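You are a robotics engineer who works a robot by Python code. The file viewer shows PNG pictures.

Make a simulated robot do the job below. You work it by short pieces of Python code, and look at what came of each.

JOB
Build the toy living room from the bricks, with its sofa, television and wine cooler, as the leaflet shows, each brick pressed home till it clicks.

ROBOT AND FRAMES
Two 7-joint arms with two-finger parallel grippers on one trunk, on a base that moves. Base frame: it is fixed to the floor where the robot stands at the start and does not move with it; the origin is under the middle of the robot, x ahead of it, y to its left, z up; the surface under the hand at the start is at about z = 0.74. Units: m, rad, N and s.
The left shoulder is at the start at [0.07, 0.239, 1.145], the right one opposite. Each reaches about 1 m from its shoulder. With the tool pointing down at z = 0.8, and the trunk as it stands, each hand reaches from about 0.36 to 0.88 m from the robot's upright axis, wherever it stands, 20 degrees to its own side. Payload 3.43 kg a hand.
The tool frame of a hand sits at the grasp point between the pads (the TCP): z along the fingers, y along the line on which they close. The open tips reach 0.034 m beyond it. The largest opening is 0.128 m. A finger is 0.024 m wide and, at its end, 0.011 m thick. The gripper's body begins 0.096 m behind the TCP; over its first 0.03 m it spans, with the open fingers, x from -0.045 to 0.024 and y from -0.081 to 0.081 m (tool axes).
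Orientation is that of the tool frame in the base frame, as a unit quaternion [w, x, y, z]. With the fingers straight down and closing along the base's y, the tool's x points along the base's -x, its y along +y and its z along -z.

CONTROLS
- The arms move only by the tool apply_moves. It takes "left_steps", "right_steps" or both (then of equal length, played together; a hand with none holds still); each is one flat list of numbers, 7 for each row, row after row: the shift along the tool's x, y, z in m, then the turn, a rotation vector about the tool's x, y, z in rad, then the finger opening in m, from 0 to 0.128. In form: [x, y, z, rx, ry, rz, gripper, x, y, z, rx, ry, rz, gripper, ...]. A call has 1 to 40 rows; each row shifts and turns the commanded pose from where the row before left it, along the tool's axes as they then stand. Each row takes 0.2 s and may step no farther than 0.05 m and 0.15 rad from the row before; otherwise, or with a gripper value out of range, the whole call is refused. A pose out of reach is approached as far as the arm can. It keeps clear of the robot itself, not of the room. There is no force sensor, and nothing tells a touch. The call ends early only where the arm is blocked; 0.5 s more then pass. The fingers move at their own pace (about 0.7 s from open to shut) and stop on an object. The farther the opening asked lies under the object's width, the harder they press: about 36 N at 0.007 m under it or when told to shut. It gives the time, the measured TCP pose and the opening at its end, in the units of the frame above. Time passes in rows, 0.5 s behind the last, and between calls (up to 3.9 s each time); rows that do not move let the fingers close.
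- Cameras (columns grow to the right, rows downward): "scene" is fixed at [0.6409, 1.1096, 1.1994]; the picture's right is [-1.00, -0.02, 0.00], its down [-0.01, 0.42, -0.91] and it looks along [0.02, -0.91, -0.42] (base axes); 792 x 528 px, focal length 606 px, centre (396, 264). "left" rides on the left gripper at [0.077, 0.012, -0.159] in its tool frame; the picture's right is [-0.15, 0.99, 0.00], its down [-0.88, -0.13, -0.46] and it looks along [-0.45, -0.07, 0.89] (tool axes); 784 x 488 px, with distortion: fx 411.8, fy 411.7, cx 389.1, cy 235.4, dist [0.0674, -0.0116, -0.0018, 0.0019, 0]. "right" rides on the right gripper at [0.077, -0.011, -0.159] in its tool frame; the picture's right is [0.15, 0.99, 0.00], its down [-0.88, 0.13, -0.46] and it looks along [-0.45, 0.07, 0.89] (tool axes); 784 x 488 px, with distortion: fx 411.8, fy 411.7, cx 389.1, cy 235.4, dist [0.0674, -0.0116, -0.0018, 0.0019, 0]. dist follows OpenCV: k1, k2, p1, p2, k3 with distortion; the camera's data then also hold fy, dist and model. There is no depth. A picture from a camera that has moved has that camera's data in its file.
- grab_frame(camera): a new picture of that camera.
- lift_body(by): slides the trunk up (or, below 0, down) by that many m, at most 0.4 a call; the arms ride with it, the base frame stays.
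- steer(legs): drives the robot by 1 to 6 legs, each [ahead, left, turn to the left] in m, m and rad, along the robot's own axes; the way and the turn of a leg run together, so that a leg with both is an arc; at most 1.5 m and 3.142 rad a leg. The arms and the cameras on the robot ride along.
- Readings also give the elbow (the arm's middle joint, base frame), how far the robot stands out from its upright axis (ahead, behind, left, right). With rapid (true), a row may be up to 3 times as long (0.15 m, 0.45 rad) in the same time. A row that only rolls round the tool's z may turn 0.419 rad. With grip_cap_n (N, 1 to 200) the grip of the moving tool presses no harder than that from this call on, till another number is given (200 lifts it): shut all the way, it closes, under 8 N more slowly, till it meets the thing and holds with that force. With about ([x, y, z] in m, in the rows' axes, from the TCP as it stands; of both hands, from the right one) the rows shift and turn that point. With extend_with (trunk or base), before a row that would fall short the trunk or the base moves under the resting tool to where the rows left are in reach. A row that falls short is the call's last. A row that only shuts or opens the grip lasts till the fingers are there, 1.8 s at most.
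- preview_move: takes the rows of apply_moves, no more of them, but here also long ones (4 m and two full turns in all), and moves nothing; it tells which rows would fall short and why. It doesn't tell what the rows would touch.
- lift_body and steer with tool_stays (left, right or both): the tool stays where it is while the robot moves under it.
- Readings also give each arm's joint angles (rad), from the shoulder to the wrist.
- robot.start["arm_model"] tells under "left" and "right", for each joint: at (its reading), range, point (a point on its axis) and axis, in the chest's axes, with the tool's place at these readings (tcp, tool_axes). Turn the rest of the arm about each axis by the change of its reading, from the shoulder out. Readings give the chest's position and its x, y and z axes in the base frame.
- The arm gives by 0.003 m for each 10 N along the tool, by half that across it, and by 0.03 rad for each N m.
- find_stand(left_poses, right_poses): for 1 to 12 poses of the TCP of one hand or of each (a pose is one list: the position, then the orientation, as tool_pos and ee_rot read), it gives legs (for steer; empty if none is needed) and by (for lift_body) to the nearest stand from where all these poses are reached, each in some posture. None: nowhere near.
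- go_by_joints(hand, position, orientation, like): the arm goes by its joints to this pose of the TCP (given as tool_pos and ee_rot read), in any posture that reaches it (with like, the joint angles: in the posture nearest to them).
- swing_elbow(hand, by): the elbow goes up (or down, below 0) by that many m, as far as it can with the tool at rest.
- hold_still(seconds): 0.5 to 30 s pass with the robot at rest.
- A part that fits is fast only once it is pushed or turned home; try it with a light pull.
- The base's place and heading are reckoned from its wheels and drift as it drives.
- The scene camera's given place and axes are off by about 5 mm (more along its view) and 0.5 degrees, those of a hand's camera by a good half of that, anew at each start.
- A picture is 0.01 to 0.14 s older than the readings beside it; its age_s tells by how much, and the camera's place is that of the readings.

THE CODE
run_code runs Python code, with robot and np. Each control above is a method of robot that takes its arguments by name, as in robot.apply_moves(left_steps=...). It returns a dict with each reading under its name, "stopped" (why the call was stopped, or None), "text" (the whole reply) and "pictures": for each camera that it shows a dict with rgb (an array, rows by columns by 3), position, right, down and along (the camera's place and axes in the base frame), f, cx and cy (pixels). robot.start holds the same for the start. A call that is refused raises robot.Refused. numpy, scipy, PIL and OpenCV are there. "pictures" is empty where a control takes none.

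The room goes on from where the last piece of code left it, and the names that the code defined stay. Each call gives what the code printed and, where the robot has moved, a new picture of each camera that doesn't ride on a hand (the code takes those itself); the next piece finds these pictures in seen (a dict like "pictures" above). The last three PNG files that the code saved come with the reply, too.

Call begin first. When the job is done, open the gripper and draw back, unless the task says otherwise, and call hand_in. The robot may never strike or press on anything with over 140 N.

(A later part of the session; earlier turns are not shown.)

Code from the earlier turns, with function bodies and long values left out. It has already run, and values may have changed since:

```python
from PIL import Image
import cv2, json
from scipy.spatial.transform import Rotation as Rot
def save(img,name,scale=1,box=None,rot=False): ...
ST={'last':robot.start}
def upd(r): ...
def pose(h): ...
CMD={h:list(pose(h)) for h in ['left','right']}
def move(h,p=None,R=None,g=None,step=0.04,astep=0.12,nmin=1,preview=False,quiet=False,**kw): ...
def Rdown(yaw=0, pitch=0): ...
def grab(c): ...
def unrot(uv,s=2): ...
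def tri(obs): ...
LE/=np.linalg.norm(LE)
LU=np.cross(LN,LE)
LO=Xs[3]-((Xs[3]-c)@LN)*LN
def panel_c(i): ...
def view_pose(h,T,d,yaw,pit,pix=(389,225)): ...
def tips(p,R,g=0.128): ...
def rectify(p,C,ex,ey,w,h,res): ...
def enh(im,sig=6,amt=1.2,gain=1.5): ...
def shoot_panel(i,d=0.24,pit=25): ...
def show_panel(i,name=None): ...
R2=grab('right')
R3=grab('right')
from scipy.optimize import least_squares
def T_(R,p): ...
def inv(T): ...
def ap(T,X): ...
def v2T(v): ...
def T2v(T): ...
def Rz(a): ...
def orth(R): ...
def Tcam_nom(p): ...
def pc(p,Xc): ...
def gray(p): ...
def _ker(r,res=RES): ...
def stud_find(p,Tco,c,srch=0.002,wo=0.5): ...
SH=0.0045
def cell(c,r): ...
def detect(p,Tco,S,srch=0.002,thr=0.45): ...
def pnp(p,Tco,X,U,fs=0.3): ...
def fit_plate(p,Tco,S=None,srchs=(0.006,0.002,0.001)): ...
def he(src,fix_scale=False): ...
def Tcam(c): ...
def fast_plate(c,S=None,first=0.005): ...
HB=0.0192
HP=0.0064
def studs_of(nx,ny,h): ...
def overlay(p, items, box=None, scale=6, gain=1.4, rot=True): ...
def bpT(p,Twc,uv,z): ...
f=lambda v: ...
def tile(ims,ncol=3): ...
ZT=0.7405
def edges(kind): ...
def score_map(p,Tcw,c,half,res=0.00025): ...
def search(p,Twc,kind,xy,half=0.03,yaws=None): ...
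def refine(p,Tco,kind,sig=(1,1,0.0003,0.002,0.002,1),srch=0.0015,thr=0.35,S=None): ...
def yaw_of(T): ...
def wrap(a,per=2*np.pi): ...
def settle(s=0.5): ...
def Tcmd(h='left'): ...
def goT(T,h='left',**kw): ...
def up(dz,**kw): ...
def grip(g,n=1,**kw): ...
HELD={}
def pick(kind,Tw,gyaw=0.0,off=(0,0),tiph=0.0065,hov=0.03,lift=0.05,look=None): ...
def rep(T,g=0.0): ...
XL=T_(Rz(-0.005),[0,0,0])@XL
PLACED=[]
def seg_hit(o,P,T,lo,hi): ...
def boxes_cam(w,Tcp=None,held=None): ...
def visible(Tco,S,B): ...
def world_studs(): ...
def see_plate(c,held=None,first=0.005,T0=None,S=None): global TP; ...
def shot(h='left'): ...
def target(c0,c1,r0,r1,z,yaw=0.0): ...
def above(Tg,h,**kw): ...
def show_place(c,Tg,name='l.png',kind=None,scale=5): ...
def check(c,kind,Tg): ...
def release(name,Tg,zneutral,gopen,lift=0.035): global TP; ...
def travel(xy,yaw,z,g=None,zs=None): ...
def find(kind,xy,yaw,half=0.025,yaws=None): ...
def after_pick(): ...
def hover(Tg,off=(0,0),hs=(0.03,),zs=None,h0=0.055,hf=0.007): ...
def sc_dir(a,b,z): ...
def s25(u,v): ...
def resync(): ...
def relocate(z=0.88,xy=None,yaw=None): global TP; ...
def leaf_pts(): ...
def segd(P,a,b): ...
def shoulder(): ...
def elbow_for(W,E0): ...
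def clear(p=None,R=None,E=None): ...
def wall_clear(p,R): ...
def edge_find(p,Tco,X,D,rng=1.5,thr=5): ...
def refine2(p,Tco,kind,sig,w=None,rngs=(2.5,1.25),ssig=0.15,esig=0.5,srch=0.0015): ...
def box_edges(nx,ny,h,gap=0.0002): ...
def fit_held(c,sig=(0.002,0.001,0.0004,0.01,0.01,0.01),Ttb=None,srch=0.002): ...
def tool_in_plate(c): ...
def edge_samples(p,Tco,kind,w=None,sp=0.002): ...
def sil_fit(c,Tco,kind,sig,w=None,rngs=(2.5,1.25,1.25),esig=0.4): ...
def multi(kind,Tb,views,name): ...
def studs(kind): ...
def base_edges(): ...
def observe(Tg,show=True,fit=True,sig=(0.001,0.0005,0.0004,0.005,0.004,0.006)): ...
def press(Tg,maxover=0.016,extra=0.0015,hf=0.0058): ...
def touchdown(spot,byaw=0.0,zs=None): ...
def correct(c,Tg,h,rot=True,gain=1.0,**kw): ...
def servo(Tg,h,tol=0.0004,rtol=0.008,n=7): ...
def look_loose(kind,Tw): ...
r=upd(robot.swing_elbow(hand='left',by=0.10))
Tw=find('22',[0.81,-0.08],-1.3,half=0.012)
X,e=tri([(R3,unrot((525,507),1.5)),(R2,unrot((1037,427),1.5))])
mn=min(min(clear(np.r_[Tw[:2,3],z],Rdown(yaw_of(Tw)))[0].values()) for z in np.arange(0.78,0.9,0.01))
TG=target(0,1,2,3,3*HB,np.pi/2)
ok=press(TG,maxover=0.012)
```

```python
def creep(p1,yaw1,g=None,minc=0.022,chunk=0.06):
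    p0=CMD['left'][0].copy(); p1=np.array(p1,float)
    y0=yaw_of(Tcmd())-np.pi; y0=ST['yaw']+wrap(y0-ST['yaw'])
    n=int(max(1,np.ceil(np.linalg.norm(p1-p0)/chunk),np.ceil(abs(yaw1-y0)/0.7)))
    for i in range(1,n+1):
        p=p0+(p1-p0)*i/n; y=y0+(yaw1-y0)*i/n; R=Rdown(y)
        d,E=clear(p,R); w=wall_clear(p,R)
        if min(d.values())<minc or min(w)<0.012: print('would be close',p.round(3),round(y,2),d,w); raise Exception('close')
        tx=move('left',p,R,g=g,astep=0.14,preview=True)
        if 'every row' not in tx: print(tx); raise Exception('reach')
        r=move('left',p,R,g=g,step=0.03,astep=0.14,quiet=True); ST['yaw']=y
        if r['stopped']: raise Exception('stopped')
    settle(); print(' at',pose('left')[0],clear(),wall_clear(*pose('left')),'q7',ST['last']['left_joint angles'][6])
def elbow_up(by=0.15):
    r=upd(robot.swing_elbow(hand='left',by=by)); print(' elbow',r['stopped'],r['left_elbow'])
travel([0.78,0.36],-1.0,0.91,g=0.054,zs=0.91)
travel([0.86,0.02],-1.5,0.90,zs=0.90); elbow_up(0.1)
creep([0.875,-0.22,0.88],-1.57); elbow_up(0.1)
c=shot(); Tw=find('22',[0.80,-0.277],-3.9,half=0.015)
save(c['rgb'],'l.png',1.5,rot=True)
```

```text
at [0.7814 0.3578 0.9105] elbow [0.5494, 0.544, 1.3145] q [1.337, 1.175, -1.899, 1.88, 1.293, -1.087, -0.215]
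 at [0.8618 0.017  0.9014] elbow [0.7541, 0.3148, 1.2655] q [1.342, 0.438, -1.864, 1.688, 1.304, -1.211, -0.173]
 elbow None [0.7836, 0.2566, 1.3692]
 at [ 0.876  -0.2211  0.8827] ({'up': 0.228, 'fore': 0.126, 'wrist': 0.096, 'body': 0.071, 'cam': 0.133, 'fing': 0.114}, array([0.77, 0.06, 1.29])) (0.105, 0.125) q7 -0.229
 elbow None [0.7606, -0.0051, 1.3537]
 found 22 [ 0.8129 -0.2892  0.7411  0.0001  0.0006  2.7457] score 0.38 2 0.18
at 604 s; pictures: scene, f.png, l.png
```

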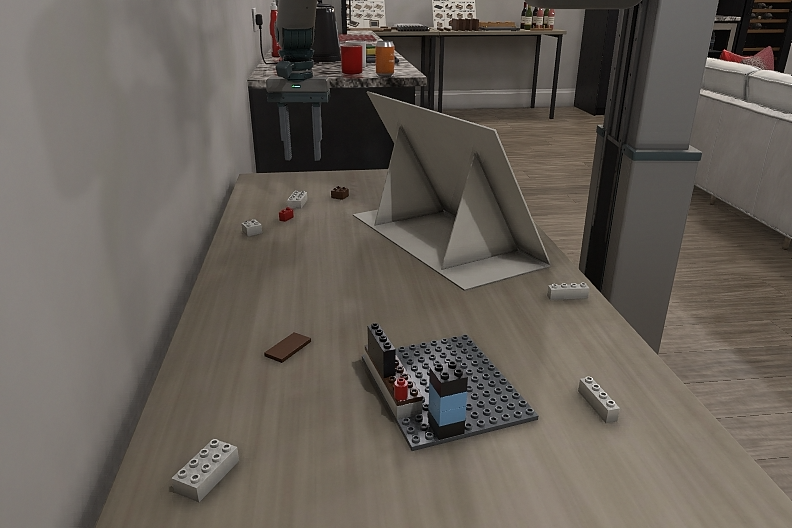

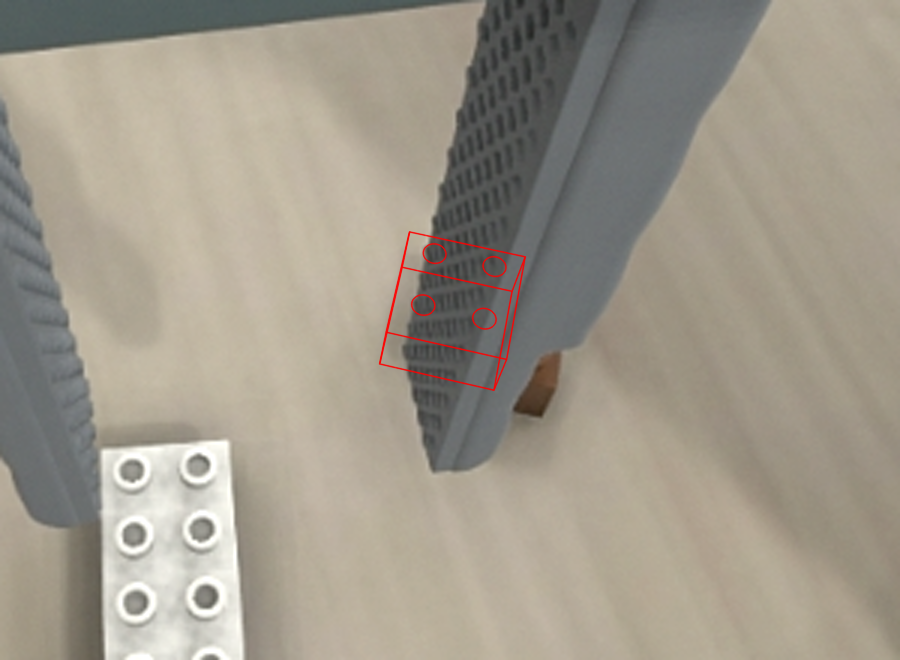

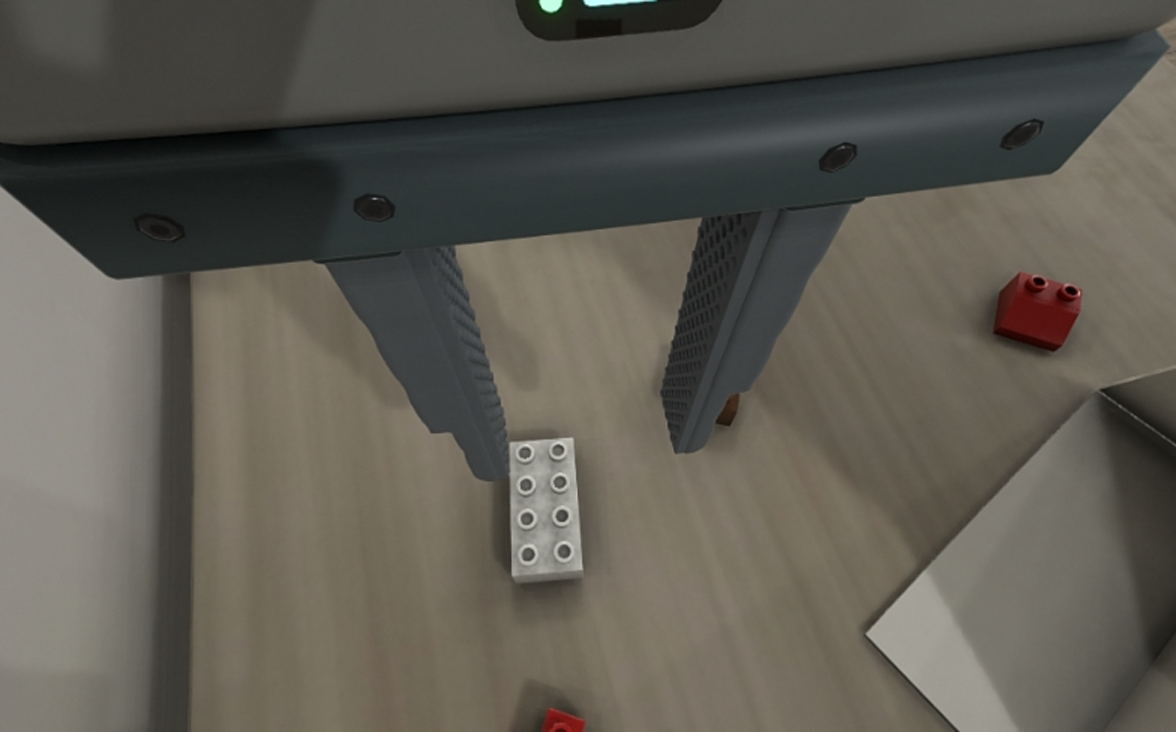

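```python
c=shot()
Tw24d,s=search(c,Tcam(c),'24',[0.893,-0.227],0.015); print('w24d',T2v(Tw24d).round(4),s)
TwSl,s=search(c,Tcam(c),'slope',[0.61,-0.30],0.02); print('slope',T2v(TwSl).round(4),s, bpT(c,Tcam(c),[unrot((1038,283),1.5),unrot((1072,292),1.5)],ZT+HB+SH))
creep([0.85,-0.27,0.87],-2.4)
creep([0.81,-0.28,0.85],-3.9)
Tw=find('22',[0.798,-0.279],-3.9,half=0.015)
print(clear(np.r_[Tw[:2,3],0.78],Rdown(yaw_of(Tw))),move('left',[*Tw[:2,3],0.78],preview=True))
```

```text
w24d [ 0.896  -0.2262  0.7405  0.      0.      1.501 ] 1.2919872
slope [ 0.6102 -0.2995  0.7405  0.      0.     -0.5585] 1.2383225 [[ 0.61372531 -0.30916208  0.7642    ]
 [ 0.59914184 -0.30085883  0.7642    ]]
 at [ 0.8504 -0.2713  0.8708] ({'up': 0.212, 'fore': 0.109, 'wrist': 0.095, 'body': 0.072, 'cam': 0.165, 'fing': 0.115}, array([0.76, 0.01, 1.28])) (0.088, 0.158) q7 -1.03
 at [ 0.8106 -0.2813  0.8492] ({'up': 0.176, 'fore': 0.07, 'wrist': 0.072, 'body': 0.086, 'cam': 0.182, 'fing': 0.094}, array([0.74, 0.02, 1.24])) (0.164, 0.199) q7 -2.421
 found 22 [ 0.8025 -0.2786  0.7396 -0.0003 -0.0002  2.7661] score 1.19 4 0.13
({'up': 0.139, 'fore': 0.023, 'wrist': 0.065, 'body': 0.083, 'cam': 0.179, 'fing': 0.101}, array([ 0.72, -0.02,  1.21])) every row is in reach
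at 612 s; pictures: scene, f.png
```

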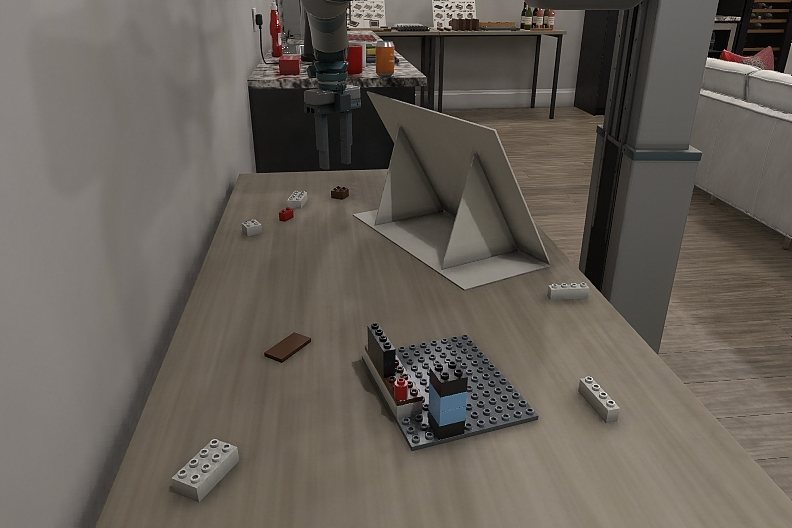

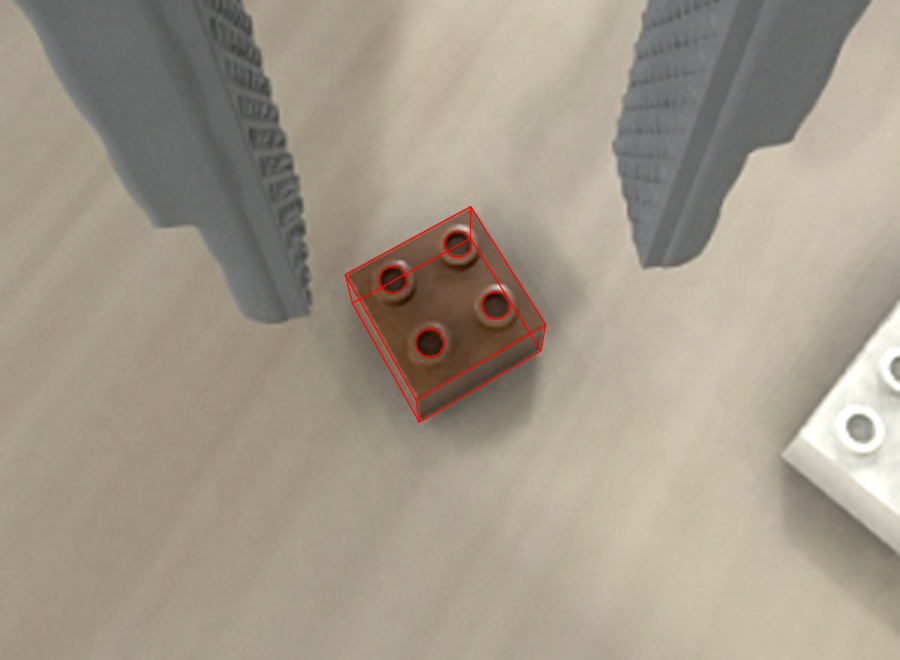

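```python
yw=-3.9+wrap(yaw_of(Tw)+3.9)
creep(np.r_[Tw[:2,3],0.82],yw); elbow_up(0.12)
print(clear(),clear(np.r_[Tw[:2,3],0.78],Rdown(yw)))
```

```text
at [ 0.8037 -0.281   0.8206] ({'up': 0.15, 'fore': 0.045, 'wrist': 0.068, 'body': 0.072, 'cam': 0.175, 'fing': 0.095}, array([0.74, 0.02, 1.21])) (0.144, 0.206) q7 -2.049
 elbow None [0.7394, -0.0295, 1.2749]
({'up': 0.198, 'fore': 0.059, 'wrist': 0.068, 'body': 0.072, 'cam': 0.175, 'fing': 0.095}, array([ 0.74, -0.03,  1.27])) ({'up': 0.166, 'fore': 0.032, 'wrist': 0.065, 'body': 0.083, 'cam': 0.179, 'fing': 0.101}, array([ 0.72, -0.05,  1.25]))
at 615 s; pictures: scene
```

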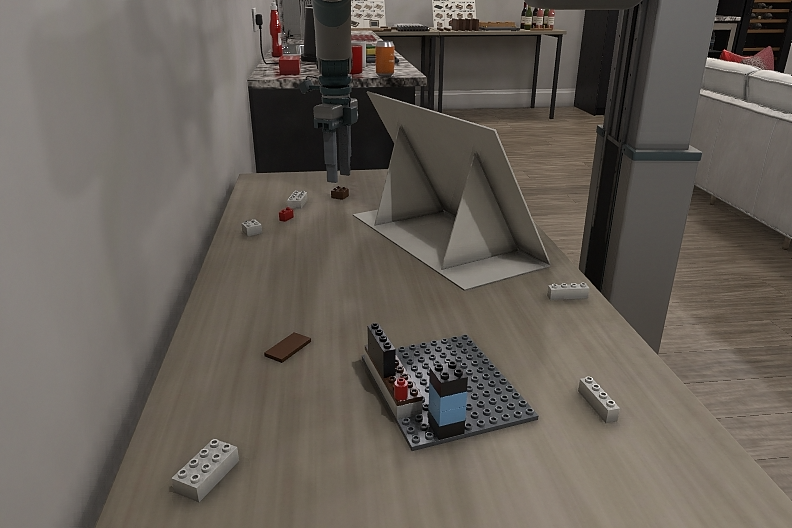

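```python
pick('22',Tw,tiph=0.007,hov=0.028,lift=0.06); after_pick()
creep([0.85,-0.27,0.88],-2.4)
creep([0.875,-0.2,0.88],-1.57)
creep([0.86,0.02,0.89],-1.4,chunk=0.12)
travel([0.79,0.36],-1.2,0.89,zs=0.89)
touchdown((0.0,0.13),byaw=0,zs=0.89)
TG=target(5,6,4,5,0)
c,E=hover(TG,hs=(0.02,),zs=0.89,h0=0.06,hf=0.0058)
```

```text
tool in brick [-1.9  1.4 46.4] yaw 0.0043 4 0.02
 tool in brick [-0.1  0.2 27.9] yaw -0.0047 4 0.07
 tool in brick [ 0.6 -1.2 11. ] yaw -0.0068 4 0.09
 tool in brick [-0.1  0.   7. ] 4
 width 0.0303 0.0303
 held (array([-0.31, -0.2 , 40.52]), array([-1.7, -1. , -0.8])) 4 [0.09 0.13 0.06 0.08] [0.99 0.92 0.85 0.84]
 held (array([-0.31, -0.08, 40.52]), array([-3.3, -1.8, -5. ])) 4 [0.1  0.22 0.21 0.2 ] [0.98 0.92 0.79 0.77]
 at [ 0.8504 -0.2723  0.8811] ({'up': 0.185, 'fore': 0.108, 'wrist': 0.096, 'body': 0.073, 'cam': 0.168, 'fing': 0.114}, array([0.75, 0.03, 1.24])) (0.086, 0.157) q7 -1.038
 at [ 0.8767 -0.2015  0.8793] ({'up': 0.2, 'fore': 0.12, 'wrist': 0.093, 'body': 0.071, 'cam': 0.139, 'fing': 0.111}, array([0.77, 0.1 , 1.24])) (0.102, 0.122) q7 -0.234
 at [0.8616 0.02   0.8917] ({'up': 0.234, 'fore': 0.186, 'wrist': 0.158, 'body': 0.126, 'cam': 0.226, 'fing': 0.168}, array([0.75, 0.31, 1.26])) (0.088, 0.105) q7 -0.077
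 at [0.7901 0.3597 0.891 ] elbow [0.5674, 0.5373, 1.313] q [1.368, 1.133, -1.983, 1.824, 1.307, -1.021, -0.424]
 at [0.7127 0.523  0.7945] elbow [0.4981, 0.5602, 1.2912] q [1.155, 1.272, -2.046, 1.52, 1.44, -0.696, -0.873]
 err mm [-1.3   2.58 13.44] mrad [ 7.  1. -3.] | studs 0 0.0 plate 59 0.11 | in tool [-0.31 -0.08 40.52] cmdz 0.7941
 err mm [ 0.24 -1.13  2.99] mrad [-5. -5. -3.] | studs 0 0.0 plate 58 0.11 | in tool [-0.31 -0.08 40.52] cmdz 0.7836
 err mm [ 1.19 -0.75 -0.27] mrad [-1. -5. -2.] | studs 0 0.0 plate 49 0.11 | in tool [-0.31 -0.08 40.52] cmdz 0.7778
 err mm [ 1.2  -0.75 -0.32] mrad [-1. -5. -2.] | studs 0 0.0 plate 49 0.1 | in tool [-0.31 -0.08 40.52] cmdz 0.7763
 silh  (array([-0.19, -0.02, 40.2 ]), array([-4.1,  3. , -3.2])) 38 0.17 0.13
 studs (array([ 0.01, -0.22, 40.2 ]), array([-4.1,  2.9, -5.5])) [0.14 0.14 0.11 0.1 ] [0.92 0.9  0.91 0.83]
 at [0.5895 0.4769 0.8468] elbow [0.3946, 0.589, 1.3345] q [1.166, 1.543, -2.075, 1.981, 1.086, -0.766, -0.565]
 err mm [-1.13  1.04 60.16] mrad [ 4. -1. -2.] | studs 4 0.23 plate 65 0.18 | in tool [-0.09 -0.14 40.2 ] cmdz 0.8461
 err mm [ 0.32 -0.34 19.75] mrad [ 4. -0. -2.] | studs 4 0.16 plate 57 0.22 | in tool [-0.04 -0.19 40.2 ] cmdz 0.806
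 err mm [0.43 0.53 5.25] mrad [-5.  3.  7.] | studs 4 0.11 plate 52 0.2 | in tool [-0.01 -0.21 40.2 ] cmdz 0.792
 err mm [-0.42  0.65  7.62] mrad [ 2. -0. -2.] | studs 4 0.12 plate 53 0.21 | in tool [-0.01 -0.21 40.2 ] cmdz 0.7939
 err mm [0.33 0.09 5.9 ] mrad [ 2. -0. -2.] | studs 4 0.12 plate 52 0.21 | in tool [-0.01 -0.22 40.2 ] cmdz 0.7921
at 653 s; pictures: scene, h.png, l.png
```

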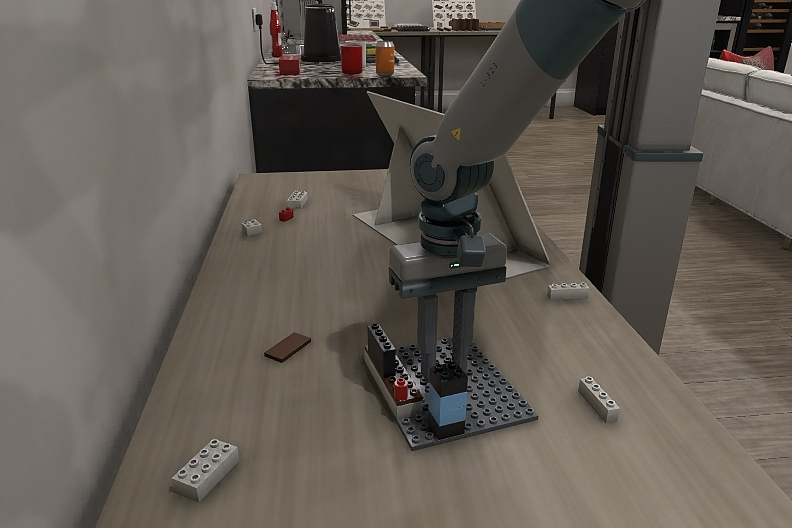

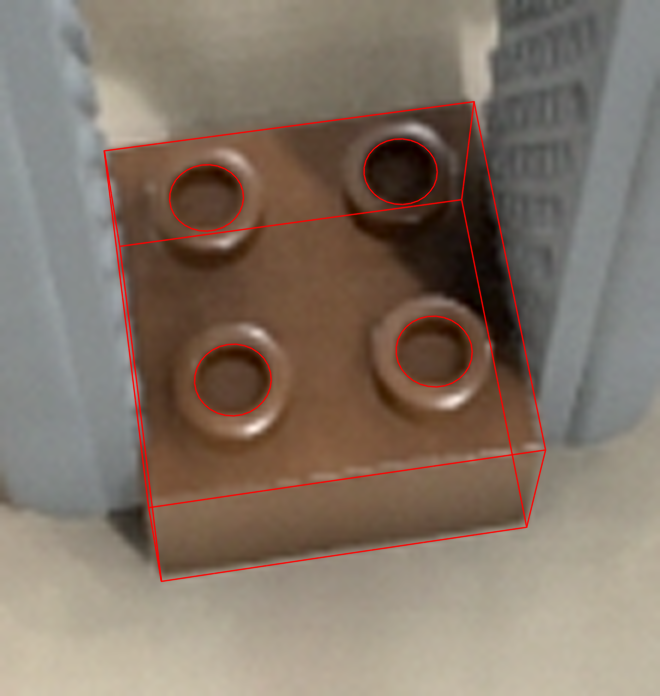

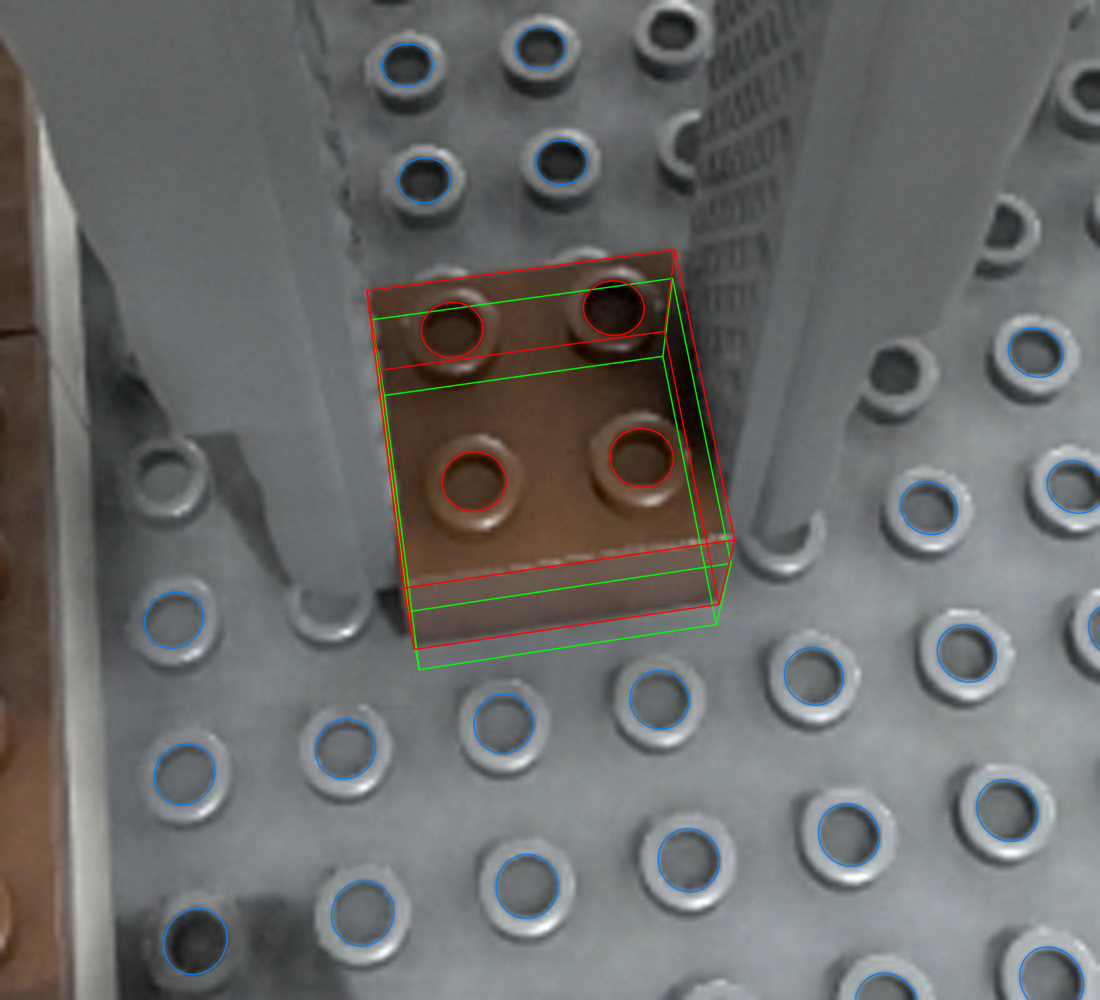

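```python
PLAN=list(PLACED)+[('foot','22',target(5,6,4,5,0)),('tile','tile',target(4,7,4,5,HB)),('s1','24',target(3,6,8,9,0)),('s2','24',target(7,10,8,9,0)),('s3','22',target(9,10,6,7,0)),('b1','14',target(3,6,9,9,HB)),('b2','14',target(7,10,9,9,HB)),('c1','12',target(3,4,8,8,HB)),('c2','slope',target(9,10,7,8,HB))]
def leaf_overlay(i,pts,names,out,lift={}):
    im=np.array(Image.open(f'p{i}.png')); X=np.array([p[0] for p in pts],float); U=np.array([p[1] for p in pts],float)
    def cam(v,X):
        Xc=X@Rot.from_rotvec(v[:3]).as_matrix().T+[v[3],v[4],v[5]]; return Xc[:,:2]/Xc[:,2:]*v[6]*v[5]+[550,490]
    R0_=(Rot.from_euler('x',np.radians(135))*Rot.from_euler('z',np.radians(-25))).as_rotvec()
    s=least_squares(lambda v:(cam(v,X)-U).ravel(),np.r_[R0_,0,0,1.5,3500],x_scale=[.1]*3+[.01,.01,1,500]); print(i,'rms',s.fun.std().round(1),s.x.round(2))
    for nm,k,T in PLAN:
        if nm in names:
            for e in edges(k): cv2.line(im,*[tuple(int(a) for a in q) for q in cam(s.x,ap(T,e)+[0,0,lift.get(nm,0)])],(0,255,0),1,cv2.LINE_AA)
    save(im,out)
leaf_overlay(11,[((-.096,-.08,0),(97,652)),((.096,-.08,0),(752,866)),((.096,.08,0),(1003,476)),((-.096,.048,4*HB),(300,133)),((-.064,.048,4*HB),(402,168)),((-.096,.016,4*HB),(249,210)),((.08,.08,HB+HP),(946,388)),((0,.08,3*HB+HP),(680,198))],['foot','tile','w1','w4','vase','tv2','s3','c1','c2','b1','b2'],'f.png')
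```

```text
11 rms 2.3 [   2.32    0.51   -0.21    0.      0.02   16.68 3760.24]
at 653 s; pictures: f.png
```

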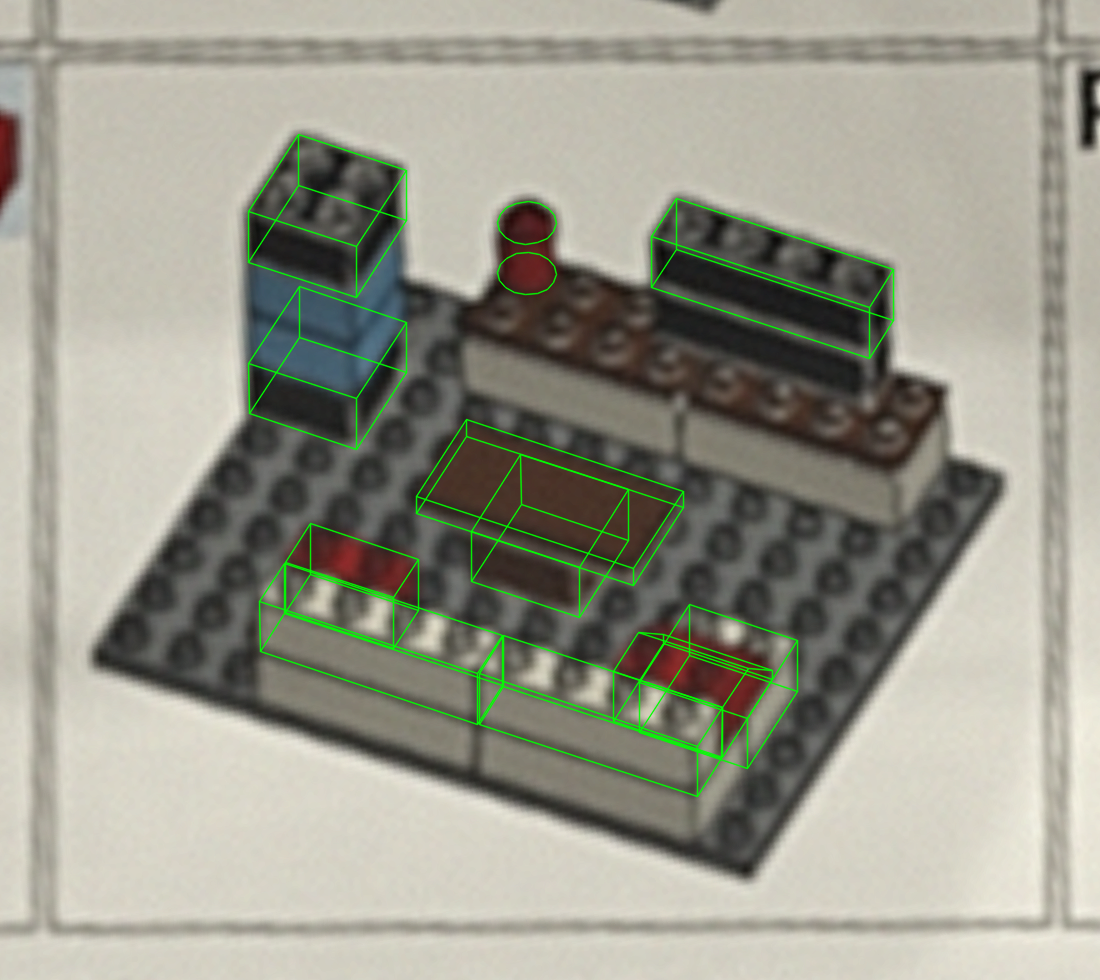

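```python
ok=press(TG,maxover=0.012)
if ok:
    release('foot',TG,ST['z0']-0.0005,0.042)
    travel([0.803,0.395],1.04,0.83,g=0.056,zs=0.90)
    c=shot()
    Tcw=inv(Tcam(c)); n=200; res=0.0003; y,x=np.mgrid[-n:n+1,-n:n+1]*res
    uv=pc(c,ap(Tcw,np.stack([x+0.803,y+0.395,np.full_like(x,ZT+0.004)],-1)))
    im=cv2.remap(c['rgb'],uv[...,0].astype(np.float32),uv[...,1].astype(np.float32),cv2.INTER_LINEAR).astype(float)
    m=((im[...,0]/(im[...,1]+1))>1.3).astype(np.uint8); m=cv2.morphologyEx(m,cv2.MORPH_OPEN,np.ones((5,5)))
    cn=max(cv2.findContours(m,cv2.RETR_EXTERNAL,cv2.CHAIN_APPROX_NONE)[0],key=cv2.contourArea); (cx,cy),(w,h),a=cv2.minAreaRect(cn); print(w*res,h*res,a)
    a=np.radians(a if w>h else a+90); a=1.04+wrap(a-1.04,np.pi)
    Tw=T_(Rz(a),[0.803+(cx-n)*res,0.395+(cy-n)*res,ZT])
    T,n_,s,sh=sil_fit(c,Tcw@Tw,'tile',(0.003,0.003,0.0005,0.002,0.002,0.05),c['w']); Tw=Tcam(c)@T; print(T2v(Tw).round(4),n_,s,sh)
    save(overlay(c,[(T,edges('tile'),[],(0,255,0))],scale=5),'f.png')
```

```text
err mm [ 0.01 -0.03  3.18] mrad [ 3.  1. -0.] | studs 4 0.11 plate 54 0.23 | in tool [-0.01 -0.21 40.2 ] cmdz 0.7877
 err mm [ 0.01 -0.03  0.77] mrad [4. 2. 0.] | studs 4 0.1 plate 52 0.22 | in tool [-0.01 -0.22 40.2 ] cmdz 0.7842
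 err mm [ 0.01 -0.01  0.07] mrad [4. 2. 1.] | studs 4 0.1 plate 52 0.23 | in tool [-0.01 -0.22 40.2 ] cmdz 0.7817
 err mm [ 0.01 -0.01  0.06] mrad [4. 2. 1.] | studs 4 0.09 plate 52 0.23 | in tool [-0.   -0.23 40.2 ] cmdz 0.7802
 plate (64, 0.16) [ 0.5881  0.474   0.7465  0.0002  0.0022 -1.2033]
 check: height if on grid 0.06 mm (resid 0.16 px, 4 studs); free fit [-0.21  0.07  0.23] [ 5.6  5.7 -2.1]
 at [0.8027 0.3938 0.8315] elbow [0.5653, 0.5247, 1.2733] q [1.175, 1.094, -1.862, 1.621, 1.314, -0.944, 1.67]
0.0641922134399414 0.03185546722412109 60.832393646240234
[ 0.8027  0.3918  0.7403 -0.0001  0.0002  1.0514] 91 0.19 0.09
at 667 s; pictures: scene, l.png, f.png
```

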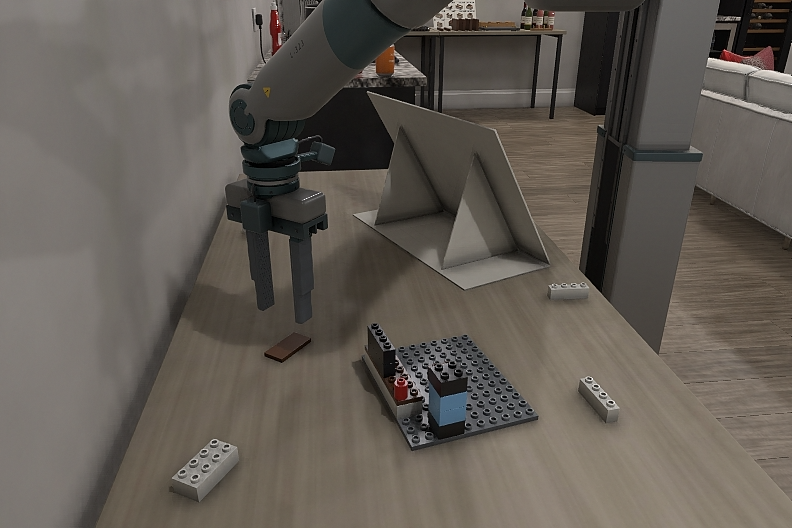

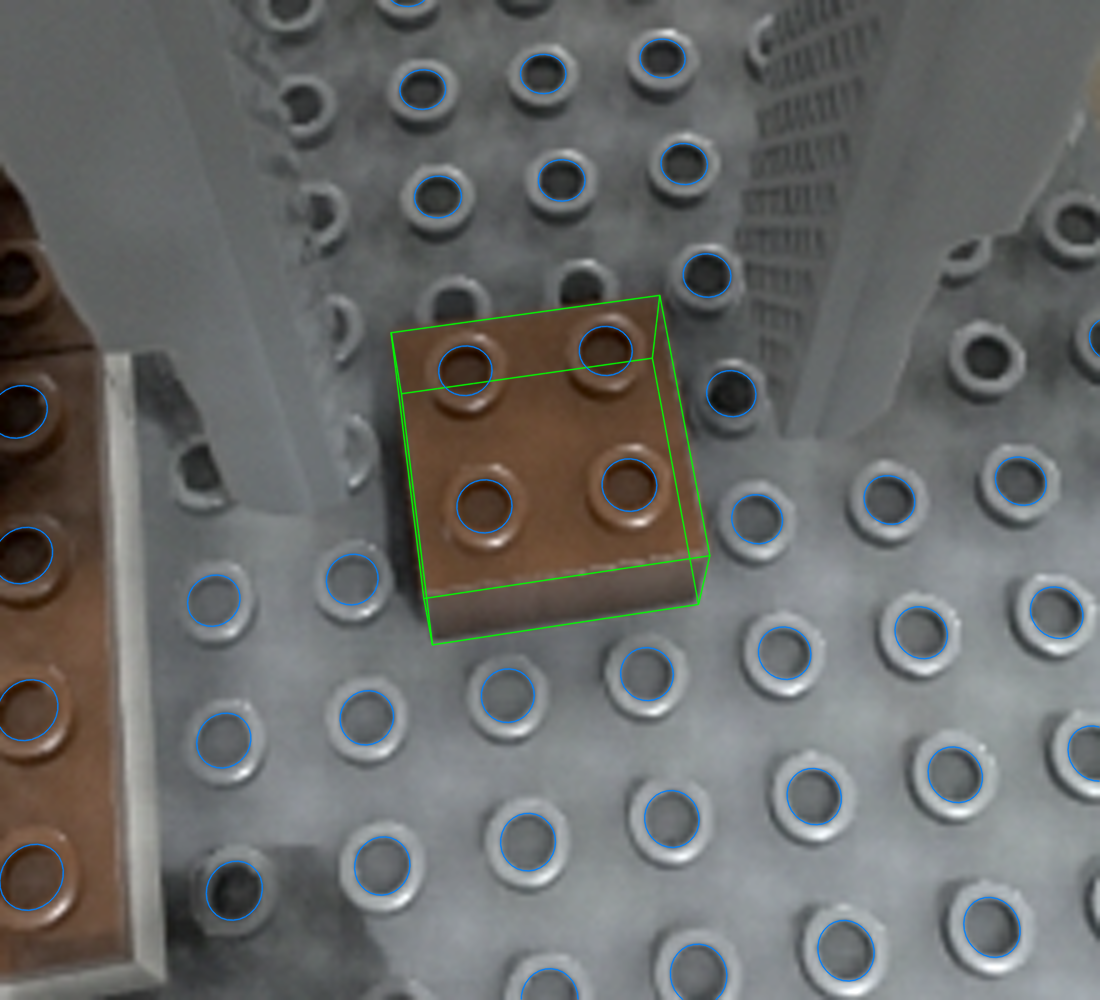

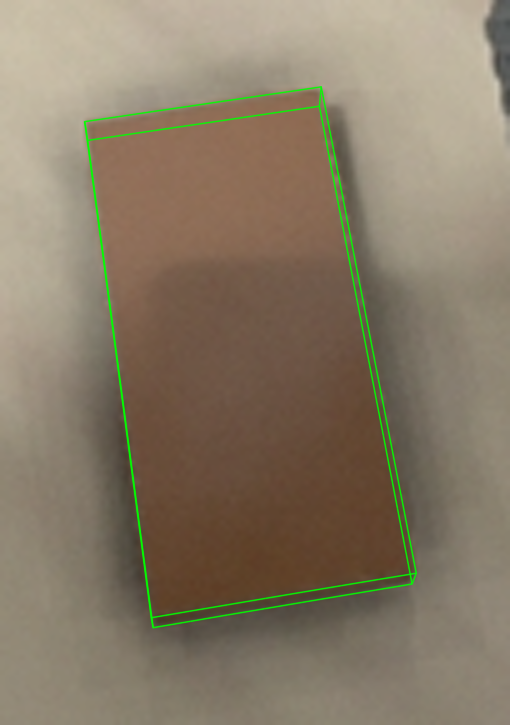

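```python
def look_sil(kind,Tw):
    c=shot(); T,n,s,sh=sil_fit(c,inv(Tcam(c))@T_(Rz(yaw_of(Tw)),[Tw[0,3],Tw[1,3],ZT]),kind,(0.003,0.003,0.0005,0.002,0.002,0.05),c['w'],rngs=(5,2.5,1.25))
    return c,T,n,np.array([s])
pick('tile',Tw,tiph=0.001,hov=0.02,look=look_sil)
c=HELD['c1']; T,n,s,sh=sil_fit(c,inv(XL)@HELD['Ttb'],'tile',(0.002,0.0005,0.0004,0.005,0.004,0.008),c['w']); print(rep(XL@T),n,s,sh); HELD['Ttb']=XL@T
touchdown((0.0,0.13),byaw=0,zs=0.86)
c=shot(); T,n,s,sh=sil_fit(c,inv(XL)@HELD['Ttb'],'tile',(0.002,0.0005,0.00003,0.0005,0.0005,0.008),c['w']); print(rep(XL@T),n,s,sh)
```

```text
tool in brick [ 1.7  1.  57.8] yaw -0.0136 71 0.42
 tool in brick [-0.5  0.5 19.7] yaw 0.006 81 0.25
 tool in brick [-0.3 -0.7  5.3] yaw -0.0001 82 0.26
 tool in brick [ 0.8  0.6 -0.2] 79
 width 0.0307 0.0307
(array([ 0.32, -0.22, 33.3 ]), array([-0.2,  0.2, -4. ])) 50 0.1 0.13
 at [0.7104 0.5218 0.7873] elbow [0.4997, 0.5619, 1.2843] q [1.161, 1.265, -2.059, 1.515, 1.452, -0.689, -0.874]
 err mm [-1.08  0.75 12.86] mrad [-1. -1.  0.] | studs 0 0.0 plate 53 0.15 | in tool [ 0.32 -0.22 33.3 ] cmdz 0.7868
 err mm [0.28 0.89 3.77] mrad [-1. -1.  0.] | studs 0 0.0 plate 44 0.19 | in tool [ 0.32 -0.22 33.3 ] cmdz 0.777
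 err mm [0.13 0.37 0.15] mrad [1. 1. 1.] | studs 0 0.0 plate 42 0.16 | in tool [ 0.32 -0.22 33.3 ] cmdz 0.7704
 err mm [0.13 0.37 0.16] mrad [1. 1. 1.] | studs 0 0.0 plate 42 0.17 | in tool [ 0.32 -0.22 33.3 ] cmdz 0.7689
 silh  (array([ 0.3 , -0.14, 33.46]), array([ 0.9, -1. , -5.3])) 48 0.21 0.21
(array([ 0.29, -0.12, 33.46]), array([ 0.9, -1. , -3.4])) 49 0.15 0.18
at 685 s; pictures: scene, h.png
```

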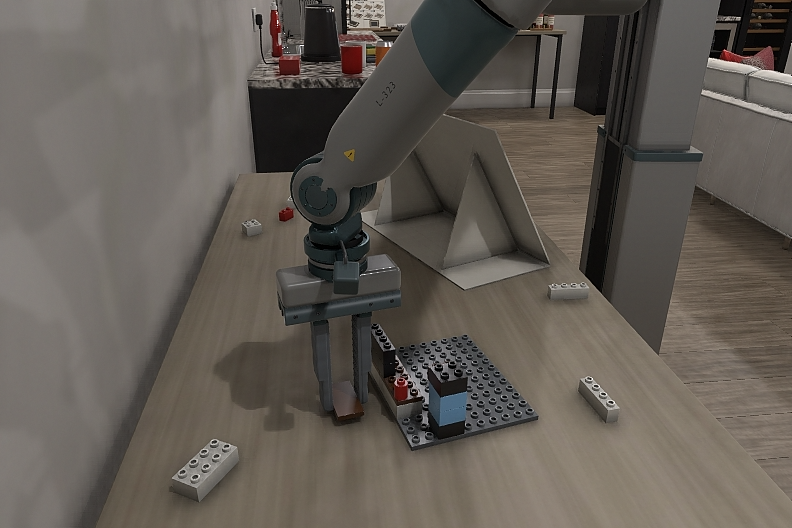

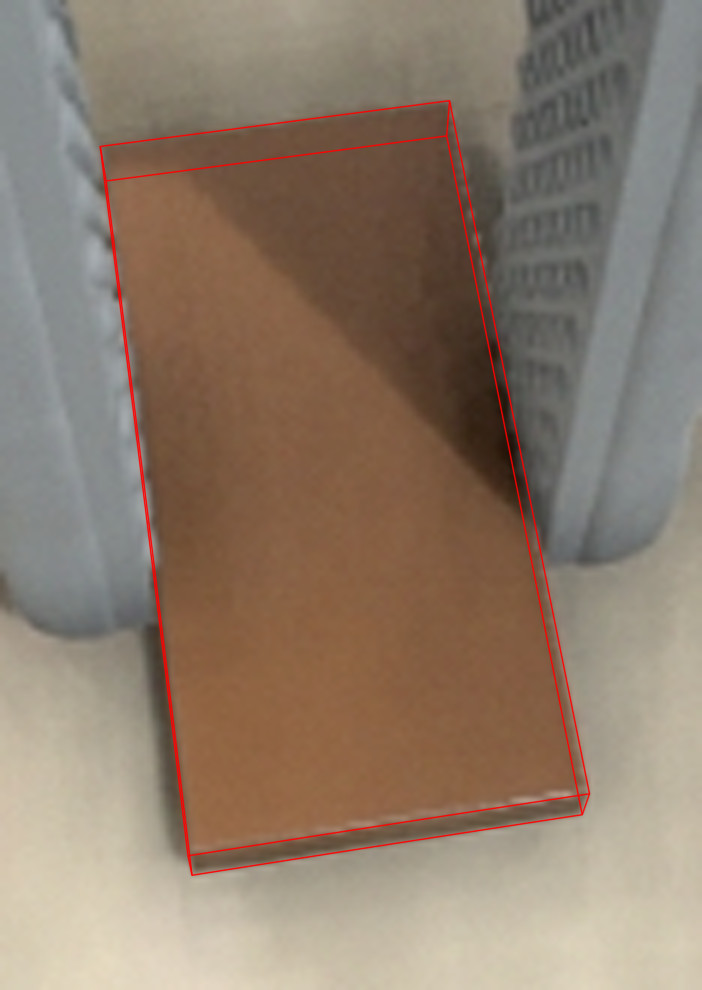

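```python
HELD['Ttb']=XL@T; HELD['Ttb'][:2,3]+=[0.00016,-0.0001]
TG=target(4,7,4,5,HB)
c,E=hover(TG,hs=(0.016,),zs=0.885,h0=0.045,hf=0.0058)
ok=press(TG,maxover=0.012)
c=ST['c']; T,n,s,sh=sil_fit(c,inv(XL)@HELD['Ttb'],'tile',(0.002,0.0005,0.001,0.005,0.004,0.008),c['w']); print(rep(XL@T),n,s,sh)
```

```text
at [0.5903 0.474  0.8438] elbow [0.3914, 0.588, 1.3355] q [1.143, 1.541, -2.051, 1.984, 1.084, -0.771, -0.557]
 err mm [-0.1   0.95 44.19] mrad [-2. -3. -0.] | studs 0 0.0 plate 58 0.24 | in tool [ 0.45 -0.22 33.46] cmdz 0.8436
 err mm [ 0.18 -0.08 16.17] mrad [-1. -3. -1.] | studs 0 0.0 plate 51 0.21 | in tool [ 0.45 -0.22 33.46] cmdz 0.8154
 err mm [-0.72 -0.12  5.58] mrad [ 5.  2. -1.] | studs 0 0.0 plate 52 0.21 | in tool [ 0.45 -0.22 33.46] cmdz 0.805
 err mm [0.25 0.05 7.4 ] mrad [ 5.  2. -1.] | studs 0 0.0 plate 51 0.24 | in tool [ 0.45 -0.22 33.46] cmdz 0.8066
 err mm [ 0.05 -0.03  3.13] mrad [ 6.  2. -0.] | studs 0 0.0 plate 49 0.23 | in tool [ 0.45 -0.22 33.46] cmdz 0.8007
 err mm [ 0.05 -0.02  2.58] mrad [7. 4. 0.] | studs 0 0.0 plate 49 0.23 | in tool [ 0.45 -0.22 33.46] cmdz 0.7972
 err mm [ 0.06 -0.    0.14] mrad [6. 4. 0.] | studs 0 0.0 plate 49 0.21 | in tool [ 0.45 -0.22 33.46] cmdz 0.7947
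 err mm [ 0.07 -0.01  0.09] mrad [ 5.  4. -0.] | studs 0 0.0 plate 49 0.22 | in tool [ 0.45 -0.22 33.46] cmdz 0.7932
(array([ 0.5 , -0.16, 33.35]), array([ 1. , -1.1, -6.3])) 46 0.56 0.0
at 698 s; pictures: scene, l.png
```

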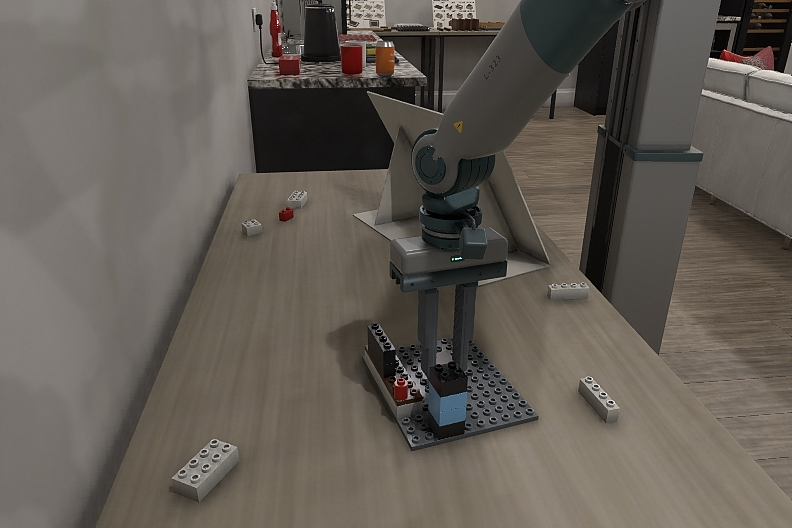

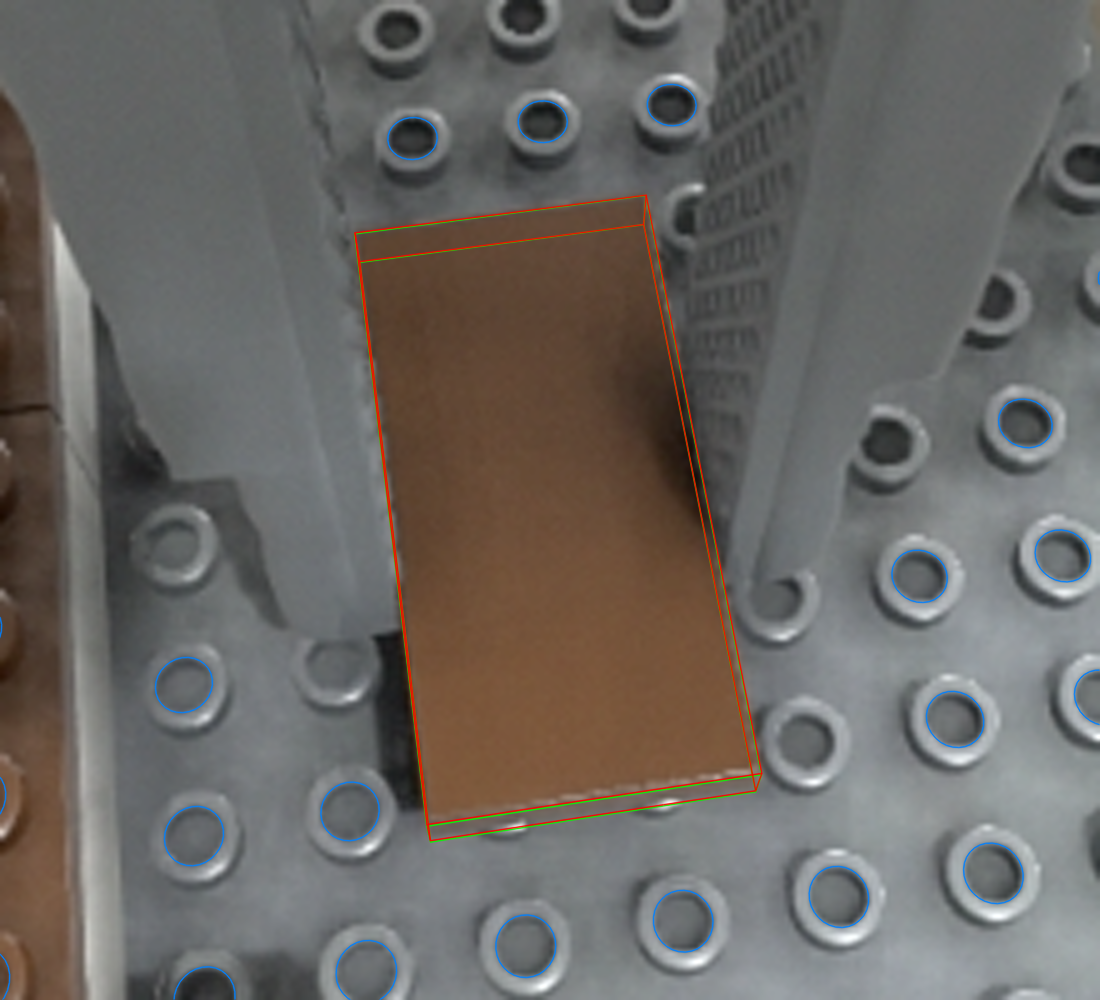

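```python
release('tile',TG,ST['z0']-0.0003,0.042)
travel([0.76,0.55],1.16,0.89,g=0.056,zs=0.90)
p=np.array([0.843,0.635,0.78]); print(wall_clear(p,Rdown(1.16)),move('left',p,preview=True),ST['last']['chest position'])
```

```text
plate (63, 0.19) [ 0.5874  0.4747  0.7463 -0.0009  0.0019 -1.2026]
 at [0.7589 0.5488 0.8904] elbow [0.4734, 0.5732, 1.311] q [1.213, 1.356, -1.796, 1.529, 1.513, -0.986, 1.354]
(0.018, 0.039) every row is in reach [0.2969, -0.0796, 1.3631]
at 708 s; pictures: scene, l.png
```

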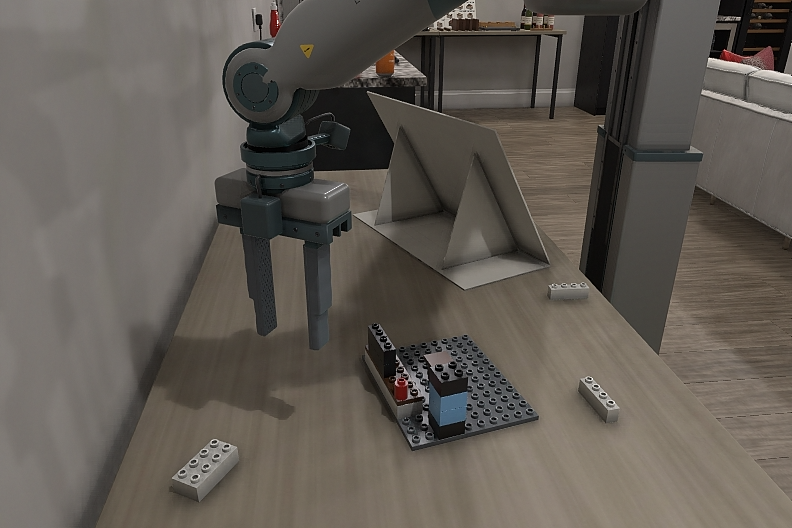

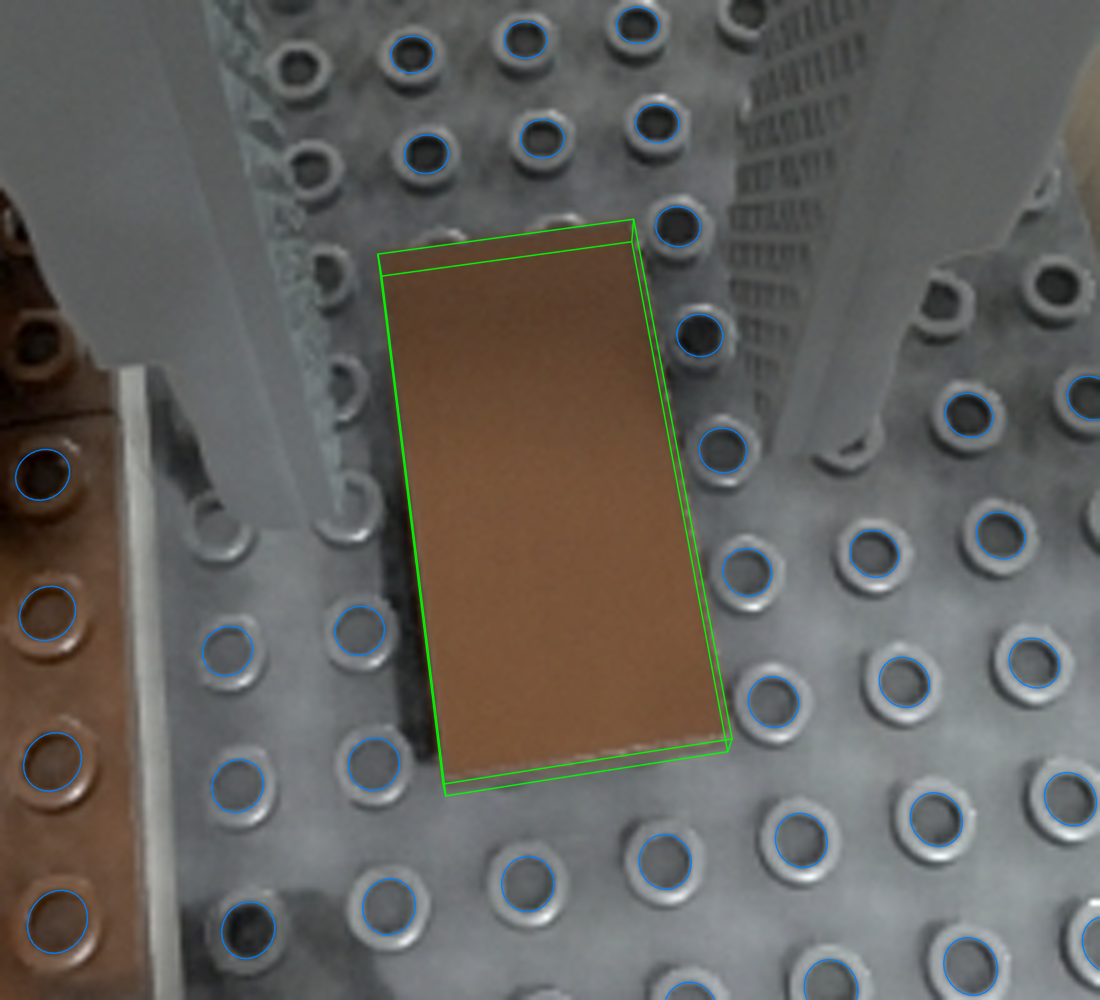

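```python
r=upd(robot.lift_body(by=-0.07,tool_stays='left')); resync(); print(r['stopped'],r['left_tool_pos'],r['chest position'])
creep([0.835,0.63,0.84],1.16)
Tw=find('24',[0.842,0.636],1.16,half=0.015)
print(wall_clear(np.r_[Tw[:2,3],0.78],Rdown(yaw_of(Tw))))
if min(wall_clear(np.r_[Tw[:2,3],0.78],Rdown(yaw_of(Tw))))>0.01:
    pick('24',Tw,tiph=0.007); after_pick()
    creep([0.76,0.55,0.88],1.16)
```

```text
None [0.7588, 0.5487, 0.8906] [0.2972, -0.0803, 1.294]
 at [0.8362 0.6299 0.8385] ({'up': 0.209, 'fore': 0.354, 'wrist': 0.489, 'body': 0.511, 'cam': 0.419, 'fing': 0.509}, array([0.54, 0.55, 1.22])) (0.025, 0.046) q7 0.988
 found 24 [ 0.8416  0.6357  0.7396 -0.0003  0.0005  1.1742] score 1.18 8 0.07
(0.019, 0.041)
 tool in brick [-7.5  2.7 65.3] yaw -0.0137 8 0.06
 tool in brick [ 0.2 -0.2 29.5] yaw 0.0017 8 0.09
 tool in brick [ 0.3 -0.  10.9] yaw 0.0016 8 0.18
 tool in brick [-0.1 -0.   7.6] 8
 width 0.0305 0.0305
 held (array([-0.39, -0.07, 40.71]), array([ 1.1, -1.4, -2.4])) 8 [0.12 0.17 0.08 0.12 0.21 0.17 0.02 0.1 ] [1.01 0.97 0.94 0.9  0.91 0.78 0.69 0.89]
 held (array([-0.41, -0.1 , 40.74]), array([ 1.1, -2.3, -2.5])) 8 [0.11 0.11 0.08 0.14 0.25 0.29 0.03 0.11] [0.99 1.   0.94 0.87 0.95 0.78 0.74 0.93]
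 at [0.7615 0.5495 0.8794] ({'up': 0.228, 'fore': 0.364, 'wrist': 0.381, 'body': 0.405, 'cam': 0.312, 'fing': 0.397}, array([0.46, 0.58, 1.26])) (0.11, 0.131) q7 1.363
at 724 s; pictures: scene, f.png, h.png
```

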